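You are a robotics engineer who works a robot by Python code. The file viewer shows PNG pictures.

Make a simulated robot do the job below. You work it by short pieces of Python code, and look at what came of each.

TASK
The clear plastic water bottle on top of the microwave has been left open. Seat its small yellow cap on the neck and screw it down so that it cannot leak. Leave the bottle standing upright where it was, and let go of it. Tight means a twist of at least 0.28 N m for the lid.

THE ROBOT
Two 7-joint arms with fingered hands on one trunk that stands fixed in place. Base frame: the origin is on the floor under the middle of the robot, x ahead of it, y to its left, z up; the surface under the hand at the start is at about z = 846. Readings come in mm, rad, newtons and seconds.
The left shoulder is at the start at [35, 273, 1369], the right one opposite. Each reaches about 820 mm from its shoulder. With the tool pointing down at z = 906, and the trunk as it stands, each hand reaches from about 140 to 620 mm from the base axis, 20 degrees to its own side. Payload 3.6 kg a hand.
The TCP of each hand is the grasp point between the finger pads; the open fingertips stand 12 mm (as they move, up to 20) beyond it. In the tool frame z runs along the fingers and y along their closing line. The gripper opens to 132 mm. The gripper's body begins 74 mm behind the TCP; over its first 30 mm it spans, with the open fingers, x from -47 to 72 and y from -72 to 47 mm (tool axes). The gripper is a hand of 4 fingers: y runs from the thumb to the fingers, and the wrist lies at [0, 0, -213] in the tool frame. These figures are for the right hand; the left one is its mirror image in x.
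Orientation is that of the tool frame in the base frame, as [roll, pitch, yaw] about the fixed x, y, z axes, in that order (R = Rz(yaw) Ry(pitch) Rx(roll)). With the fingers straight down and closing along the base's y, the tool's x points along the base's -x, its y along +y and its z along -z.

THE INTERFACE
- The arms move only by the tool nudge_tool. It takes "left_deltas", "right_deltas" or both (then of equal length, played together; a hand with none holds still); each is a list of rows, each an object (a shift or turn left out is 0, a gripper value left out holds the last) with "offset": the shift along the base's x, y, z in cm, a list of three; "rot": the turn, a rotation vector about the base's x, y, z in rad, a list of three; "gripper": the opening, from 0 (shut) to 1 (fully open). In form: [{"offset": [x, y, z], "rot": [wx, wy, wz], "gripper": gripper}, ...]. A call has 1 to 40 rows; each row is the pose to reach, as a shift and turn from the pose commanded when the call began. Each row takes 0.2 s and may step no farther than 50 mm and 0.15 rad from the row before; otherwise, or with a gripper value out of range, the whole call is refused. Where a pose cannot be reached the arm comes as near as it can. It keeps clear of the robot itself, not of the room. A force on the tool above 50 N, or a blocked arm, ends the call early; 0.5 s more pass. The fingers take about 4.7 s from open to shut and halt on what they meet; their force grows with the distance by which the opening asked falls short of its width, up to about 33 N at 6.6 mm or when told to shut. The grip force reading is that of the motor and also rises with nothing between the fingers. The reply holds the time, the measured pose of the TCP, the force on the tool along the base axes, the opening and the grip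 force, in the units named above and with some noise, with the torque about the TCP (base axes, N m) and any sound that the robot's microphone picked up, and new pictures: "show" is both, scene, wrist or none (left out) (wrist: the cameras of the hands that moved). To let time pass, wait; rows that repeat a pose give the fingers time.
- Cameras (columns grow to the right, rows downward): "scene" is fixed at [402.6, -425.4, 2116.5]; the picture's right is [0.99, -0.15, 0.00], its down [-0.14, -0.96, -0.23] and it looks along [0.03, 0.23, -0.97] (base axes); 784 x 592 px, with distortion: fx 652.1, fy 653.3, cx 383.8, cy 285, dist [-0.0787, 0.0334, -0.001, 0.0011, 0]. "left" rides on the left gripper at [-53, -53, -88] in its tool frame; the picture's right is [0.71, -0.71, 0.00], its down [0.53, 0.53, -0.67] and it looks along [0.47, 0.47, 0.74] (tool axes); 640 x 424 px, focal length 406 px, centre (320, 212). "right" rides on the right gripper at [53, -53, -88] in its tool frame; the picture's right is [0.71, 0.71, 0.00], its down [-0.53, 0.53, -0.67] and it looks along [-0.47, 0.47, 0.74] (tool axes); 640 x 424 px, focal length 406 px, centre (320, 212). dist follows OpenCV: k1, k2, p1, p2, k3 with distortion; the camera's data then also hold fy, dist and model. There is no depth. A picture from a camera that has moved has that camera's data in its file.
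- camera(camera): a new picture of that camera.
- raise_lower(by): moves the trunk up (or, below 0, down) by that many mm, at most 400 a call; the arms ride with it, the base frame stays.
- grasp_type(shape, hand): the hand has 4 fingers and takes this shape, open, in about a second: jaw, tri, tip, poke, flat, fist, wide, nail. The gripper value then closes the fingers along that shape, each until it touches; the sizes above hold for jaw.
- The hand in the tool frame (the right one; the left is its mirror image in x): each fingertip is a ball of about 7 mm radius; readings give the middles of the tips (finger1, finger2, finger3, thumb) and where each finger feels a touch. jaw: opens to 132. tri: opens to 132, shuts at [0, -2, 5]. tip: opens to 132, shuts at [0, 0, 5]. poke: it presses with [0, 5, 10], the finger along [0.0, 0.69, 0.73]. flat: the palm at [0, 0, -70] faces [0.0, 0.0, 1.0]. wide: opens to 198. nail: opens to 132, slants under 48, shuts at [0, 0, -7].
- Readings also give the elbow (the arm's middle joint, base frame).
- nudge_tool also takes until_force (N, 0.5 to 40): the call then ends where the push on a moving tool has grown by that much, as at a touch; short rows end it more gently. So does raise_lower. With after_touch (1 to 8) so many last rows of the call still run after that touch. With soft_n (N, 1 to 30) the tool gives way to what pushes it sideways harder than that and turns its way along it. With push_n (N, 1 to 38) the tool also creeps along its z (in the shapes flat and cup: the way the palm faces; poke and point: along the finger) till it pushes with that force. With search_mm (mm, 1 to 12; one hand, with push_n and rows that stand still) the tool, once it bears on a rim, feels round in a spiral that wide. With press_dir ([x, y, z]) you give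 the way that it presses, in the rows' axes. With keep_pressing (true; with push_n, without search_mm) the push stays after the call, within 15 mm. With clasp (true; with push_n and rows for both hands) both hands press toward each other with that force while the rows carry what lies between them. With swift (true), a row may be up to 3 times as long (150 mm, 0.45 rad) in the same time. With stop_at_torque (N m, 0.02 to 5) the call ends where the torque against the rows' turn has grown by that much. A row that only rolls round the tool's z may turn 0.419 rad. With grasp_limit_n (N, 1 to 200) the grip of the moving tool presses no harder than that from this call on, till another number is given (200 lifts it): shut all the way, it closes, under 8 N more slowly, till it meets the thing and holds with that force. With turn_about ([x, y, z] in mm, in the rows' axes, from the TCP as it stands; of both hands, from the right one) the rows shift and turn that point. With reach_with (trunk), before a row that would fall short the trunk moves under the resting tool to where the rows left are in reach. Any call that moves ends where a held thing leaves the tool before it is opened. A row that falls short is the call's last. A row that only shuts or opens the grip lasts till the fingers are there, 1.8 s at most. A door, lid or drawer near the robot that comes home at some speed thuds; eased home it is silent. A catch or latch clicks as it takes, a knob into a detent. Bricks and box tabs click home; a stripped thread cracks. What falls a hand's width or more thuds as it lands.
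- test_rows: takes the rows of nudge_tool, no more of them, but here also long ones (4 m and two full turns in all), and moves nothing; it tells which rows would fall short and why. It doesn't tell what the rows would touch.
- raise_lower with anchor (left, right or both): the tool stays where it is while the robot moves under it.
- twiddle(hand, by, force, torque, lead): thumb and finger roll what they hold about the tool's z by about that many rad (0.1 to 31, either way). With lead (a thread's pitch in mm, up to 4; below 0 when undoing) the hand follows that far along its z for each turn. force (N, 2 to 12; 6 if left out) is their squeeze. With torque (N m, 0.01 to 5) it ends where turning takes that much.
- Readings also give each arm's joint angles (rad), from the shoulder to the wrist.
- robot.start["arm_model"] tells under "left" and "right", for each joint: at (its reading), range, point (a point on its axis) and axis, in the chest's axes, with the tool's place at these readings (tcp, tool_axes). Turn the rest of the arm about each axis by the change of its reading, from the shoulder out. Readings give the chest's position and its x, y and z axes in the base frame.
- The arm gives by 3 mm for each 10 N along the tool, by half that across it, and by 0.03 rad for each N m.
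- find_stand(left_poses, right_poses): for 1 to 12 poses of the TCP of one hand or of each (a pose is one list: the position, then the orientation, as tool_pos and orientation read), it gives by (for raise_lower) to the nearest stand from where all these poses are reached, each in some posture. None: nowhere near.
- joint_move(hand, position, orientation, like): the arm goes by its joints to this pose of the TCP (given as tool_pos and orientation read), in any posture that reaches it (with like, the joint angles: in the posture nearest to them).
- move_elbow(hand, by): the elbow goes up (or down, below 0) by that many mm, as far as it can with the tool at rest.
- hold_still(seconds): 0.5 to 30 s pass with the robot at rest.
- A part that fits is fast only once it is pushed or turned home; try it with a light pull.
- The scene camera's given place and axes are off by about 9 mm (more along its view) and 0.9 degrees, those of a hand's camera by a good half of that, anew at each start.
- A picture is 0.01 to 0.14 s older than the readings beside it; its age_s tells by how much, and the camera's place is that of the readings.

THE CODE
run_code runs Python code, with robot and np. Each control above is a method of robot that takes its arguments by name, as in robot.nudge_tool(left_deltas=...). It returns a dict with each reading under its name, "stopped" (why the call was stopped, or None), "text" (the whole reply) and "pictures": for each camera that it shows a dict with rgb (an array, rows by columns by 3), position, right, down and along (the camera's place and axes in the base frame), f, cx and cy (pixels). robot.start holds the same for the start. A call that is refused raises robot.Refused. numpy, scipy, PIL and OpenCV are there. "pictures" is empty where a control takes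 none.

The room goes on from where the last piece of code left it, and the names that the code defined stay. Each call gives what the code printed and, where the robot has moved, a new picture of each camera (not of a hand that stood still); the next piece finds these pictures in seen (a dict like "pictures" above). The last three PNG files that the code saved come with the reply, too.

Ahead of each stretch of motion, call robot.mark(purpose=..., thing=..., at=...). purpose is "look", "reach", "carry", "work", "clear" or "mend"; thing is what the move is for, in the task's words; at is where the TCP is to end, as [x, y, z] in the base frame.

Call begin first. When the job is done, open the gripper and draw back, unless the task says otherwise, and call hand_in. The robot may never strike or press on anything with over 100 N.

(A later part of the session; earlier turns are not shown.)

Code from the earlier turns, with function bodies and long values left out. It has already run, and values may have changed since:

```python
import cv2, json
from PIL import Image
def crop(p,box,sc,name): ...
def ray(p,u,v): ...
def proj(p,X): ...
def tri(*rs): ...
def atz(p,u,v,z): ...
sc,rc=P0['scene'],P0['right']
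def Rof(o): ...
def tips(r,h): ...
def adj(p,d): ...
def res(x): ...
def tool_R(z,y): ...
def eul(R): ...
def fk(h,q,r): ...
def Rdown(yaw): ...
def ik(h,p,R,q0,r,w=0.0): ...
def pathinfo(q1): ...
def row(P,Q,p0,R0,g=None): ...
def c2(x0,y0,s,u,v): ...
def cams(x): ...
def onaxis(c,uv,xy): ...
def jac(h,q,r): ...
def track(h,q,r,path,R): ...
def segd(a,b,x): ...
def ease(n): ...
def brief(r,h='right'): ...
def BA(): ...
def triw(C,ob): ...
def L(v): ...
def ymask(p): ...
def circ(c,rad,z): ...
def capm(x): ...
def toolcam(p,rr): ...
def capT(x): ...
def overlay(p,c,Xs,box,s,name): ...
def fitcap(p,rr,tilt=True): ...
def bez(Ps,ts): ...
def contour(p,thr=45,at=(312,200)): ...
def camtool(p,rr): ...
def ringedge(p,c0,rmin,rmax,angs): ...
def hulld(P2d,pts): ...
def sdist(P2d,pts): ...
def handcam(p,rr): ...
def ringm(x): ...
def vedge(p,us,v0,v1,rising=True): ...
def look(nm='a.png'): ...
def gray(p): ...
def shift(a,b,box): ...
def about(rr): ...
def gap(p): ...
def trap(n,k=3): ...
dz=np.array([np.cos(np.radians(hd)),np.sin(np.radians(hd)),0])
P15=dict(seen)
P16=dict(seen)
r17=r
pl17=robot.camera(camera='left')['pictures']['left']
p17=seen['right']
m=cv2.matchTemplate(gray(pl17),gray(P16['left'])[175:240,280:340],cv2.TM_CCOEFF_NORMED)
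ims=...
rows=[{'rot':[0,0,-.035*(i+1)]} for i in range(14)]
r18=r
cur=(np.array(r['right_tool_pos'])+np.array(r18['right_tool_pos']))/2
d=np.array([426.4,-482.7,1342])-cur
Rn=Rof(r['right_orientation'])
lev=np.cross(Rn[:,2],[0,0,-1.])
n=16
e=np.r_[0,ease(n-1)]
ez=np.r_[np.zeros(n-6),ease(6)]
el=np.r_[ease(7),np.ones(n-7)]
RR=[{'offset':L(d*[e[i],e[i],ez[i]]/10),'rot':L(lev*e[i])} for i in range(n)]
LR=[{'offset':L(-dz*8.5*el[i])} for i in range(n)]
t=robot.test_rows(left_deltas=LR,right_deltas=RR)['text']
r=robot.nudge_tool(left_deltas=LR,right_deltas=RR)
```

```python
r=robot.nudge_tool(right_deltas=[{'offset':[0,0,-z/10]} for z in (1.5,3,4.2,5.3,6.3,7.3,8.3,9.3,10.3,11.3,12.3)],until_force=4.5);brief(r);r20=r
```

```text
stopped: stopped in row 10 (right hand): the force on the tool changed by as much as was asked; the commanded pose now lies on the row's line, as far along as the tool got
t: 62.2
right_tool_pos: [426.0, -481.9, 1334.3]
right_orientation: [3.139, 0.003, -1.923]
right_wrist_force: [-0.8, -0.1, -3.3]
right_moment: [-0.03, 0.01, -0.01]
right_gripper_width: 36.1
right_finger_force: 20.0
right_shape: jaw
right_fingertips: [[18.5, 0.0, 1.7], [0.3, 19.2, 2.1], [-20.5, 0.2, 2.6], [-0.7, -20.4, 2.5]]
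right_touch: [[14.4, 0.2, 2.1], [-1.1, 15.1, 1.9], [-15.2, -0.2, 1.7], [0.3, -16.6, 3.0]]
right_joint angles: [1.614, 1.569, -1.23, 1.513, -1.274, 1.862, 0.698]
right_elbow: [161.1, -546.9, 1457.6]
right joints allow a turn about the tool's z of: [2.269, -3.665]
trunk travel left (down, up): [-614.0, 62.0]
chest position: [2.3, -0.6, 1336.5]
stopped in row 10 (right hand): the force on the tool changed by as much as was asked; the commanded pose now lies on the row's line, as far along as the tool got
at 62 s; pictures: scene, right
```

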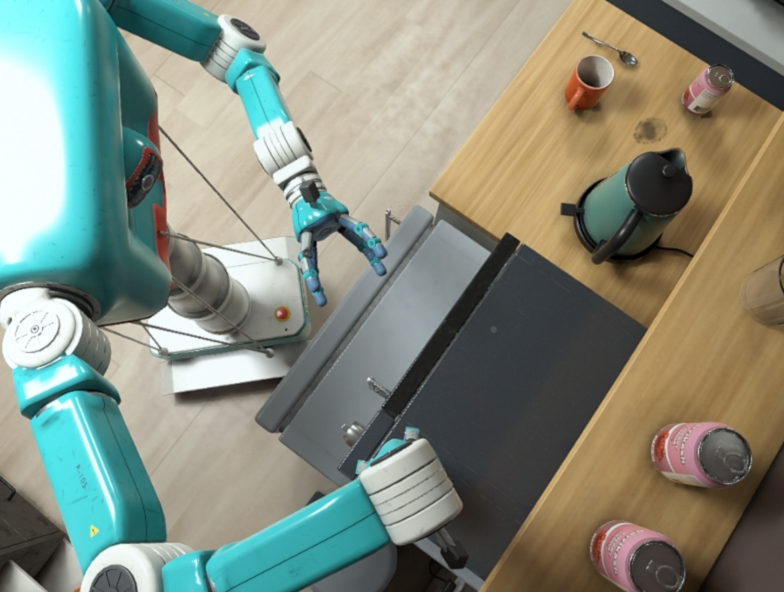

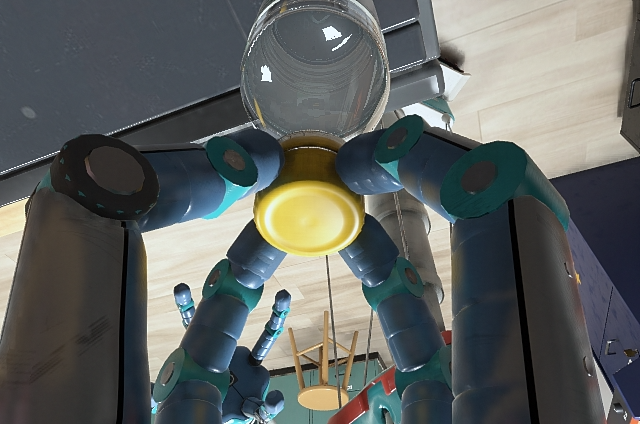

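```python
path=bez([[0,0,0],[0,0,60],[-10,10,75],[-75,75,75]],ease(10))
rows=[{'offset':L(p/10),'gripper':float(.5+.04*(i+1))} for i,p in enumerate(path)]
t=robot.test_rows(right_deltas=rows)['text'];print(t,path.round());assert 'every row' in t
robot.mark(purpose='clear',thing='water bottle',at=[351,-407,1409])
r=robot.nudge_tool(right_deltas=[{'offset':[0,0,-.12]},{'offset':[0,0,-.12],'gripper':.5}]);print(r['stopped'],r['right_gripper_width'],r['right_wrist_force'],r.get('right_touch'))
assert r['right_gripper_width']>55
p21=look('a.png')
r=robot.nudge_tool(right_deltas=rows);brief(r)
ps=robot.camera(camera='scene')['pictures']['scene'];pL=robot.camera(camera='left')['pictures']['left']
Image.fromarray(np.hstack([cv2.resize(np.asarray(p['rgb']).astype(np.uint8)[410:520,340:450],None,fx=6,fy=6,interpolation=cv2.INTER_CUBIC) for p in (sc,ps)])).save('b.png')
crop(pL,(0,0,640,424),1,'c.png')
```

```text
every row is in reach
right fingertips at the last pose, as now bent (base frame): [[346.0, -425.0, 1407.0], [334.0, -401.0, 1406.0], [359.0, -389.0, 1406.0], [371.0, -415.0, 1406.0]] [[ -0.   0.   5.]
 [ -0.   0.  17.]
 [ -2.   2.  33.]
 [ -6.   6.  48.]
 [-13.  13.  60.]
 [-25.  25.  68.]
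 [-40.  40.  73.]
 [-56.  56.  74.]
 [-70.  70.  75.]
 [-75.  75.  75.]]
None 65.8 [-0.4, -0.5, 0.1] None
stopped: None
t: 66.8
right_tool_pos: [351.9, -406.9, 1407.2]
right_orientation: [-3.137, 0.004, -1.925]
right_wrist_force: [1.2, 0.1, -0.8]
right_moment: [0.04, 0.0, 0.0]
right_gripper_width: 117.6
right_finger_force: 0.0
right_shape: jaw
right_fingertips: [[66.8, 0.2, 4.9], [-0.3, 65.7, 6.1], [-66.4, 0.1, 5.2], [-0.5, -66.3, 4.8]]
right_joint angles: [1.848, 1.627, -1.199, 1.772, -1.063, 2.004, 1.025]
right_elbow: [134.8, -547.2, 1487.2]
right joints allow a turn about the tool's z of: [1.92, -4.014]
trunk travel left (down, up): [-614.0, 62.0]
chest position: [1.7, 0.1, 1337.5]
at 67 s; pictures: scene, right, a.png, b.png, c.png
```

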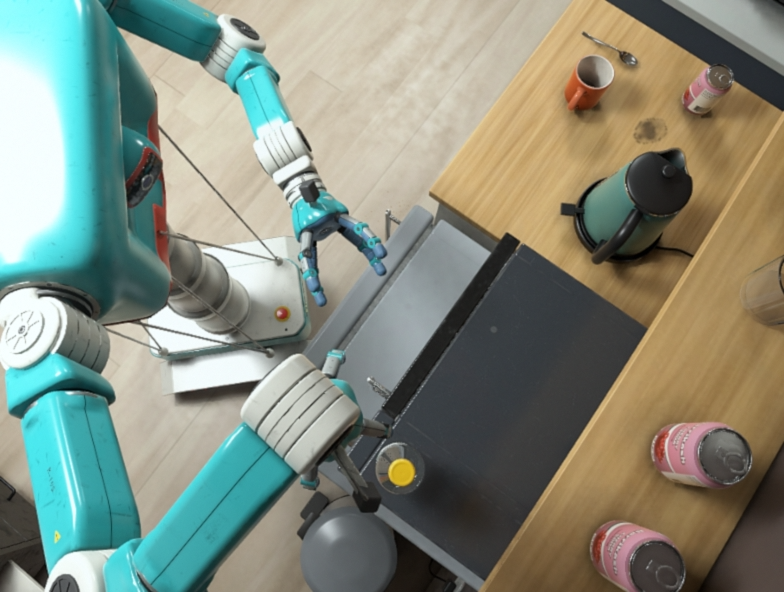

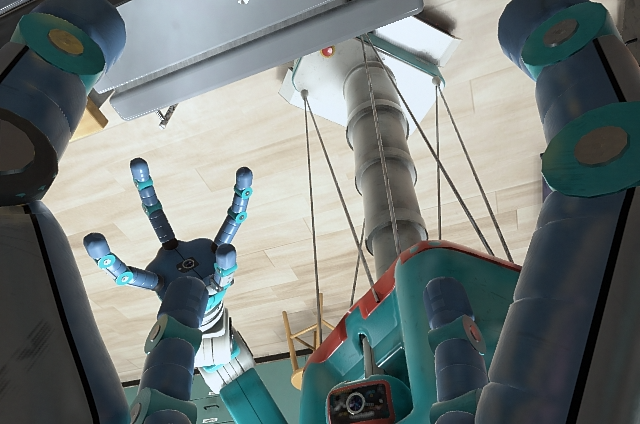

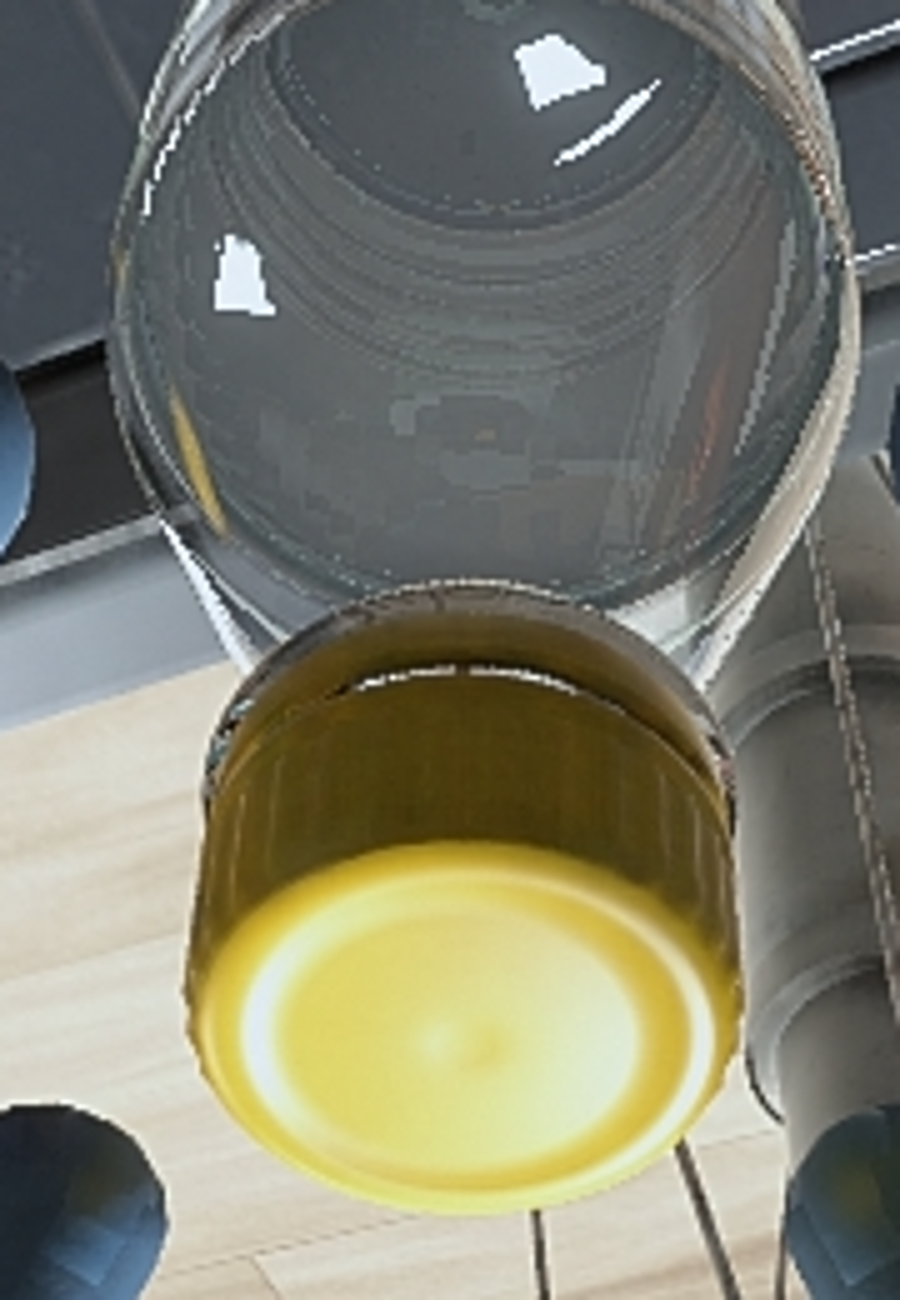

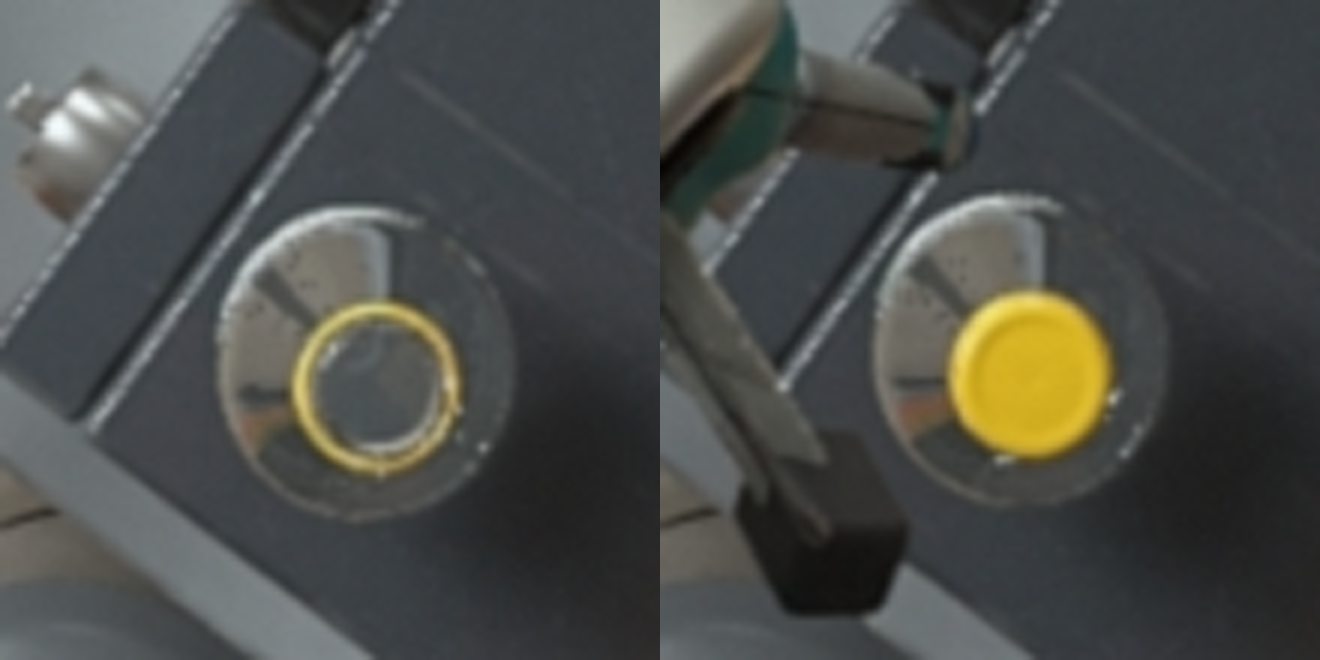

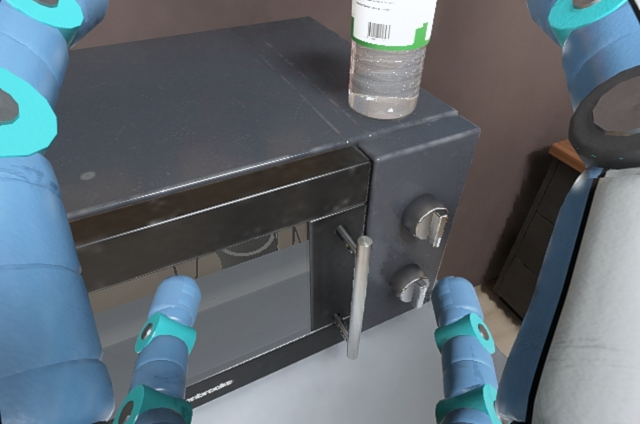

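Request:
hand_in()

```text
Handed in.
```

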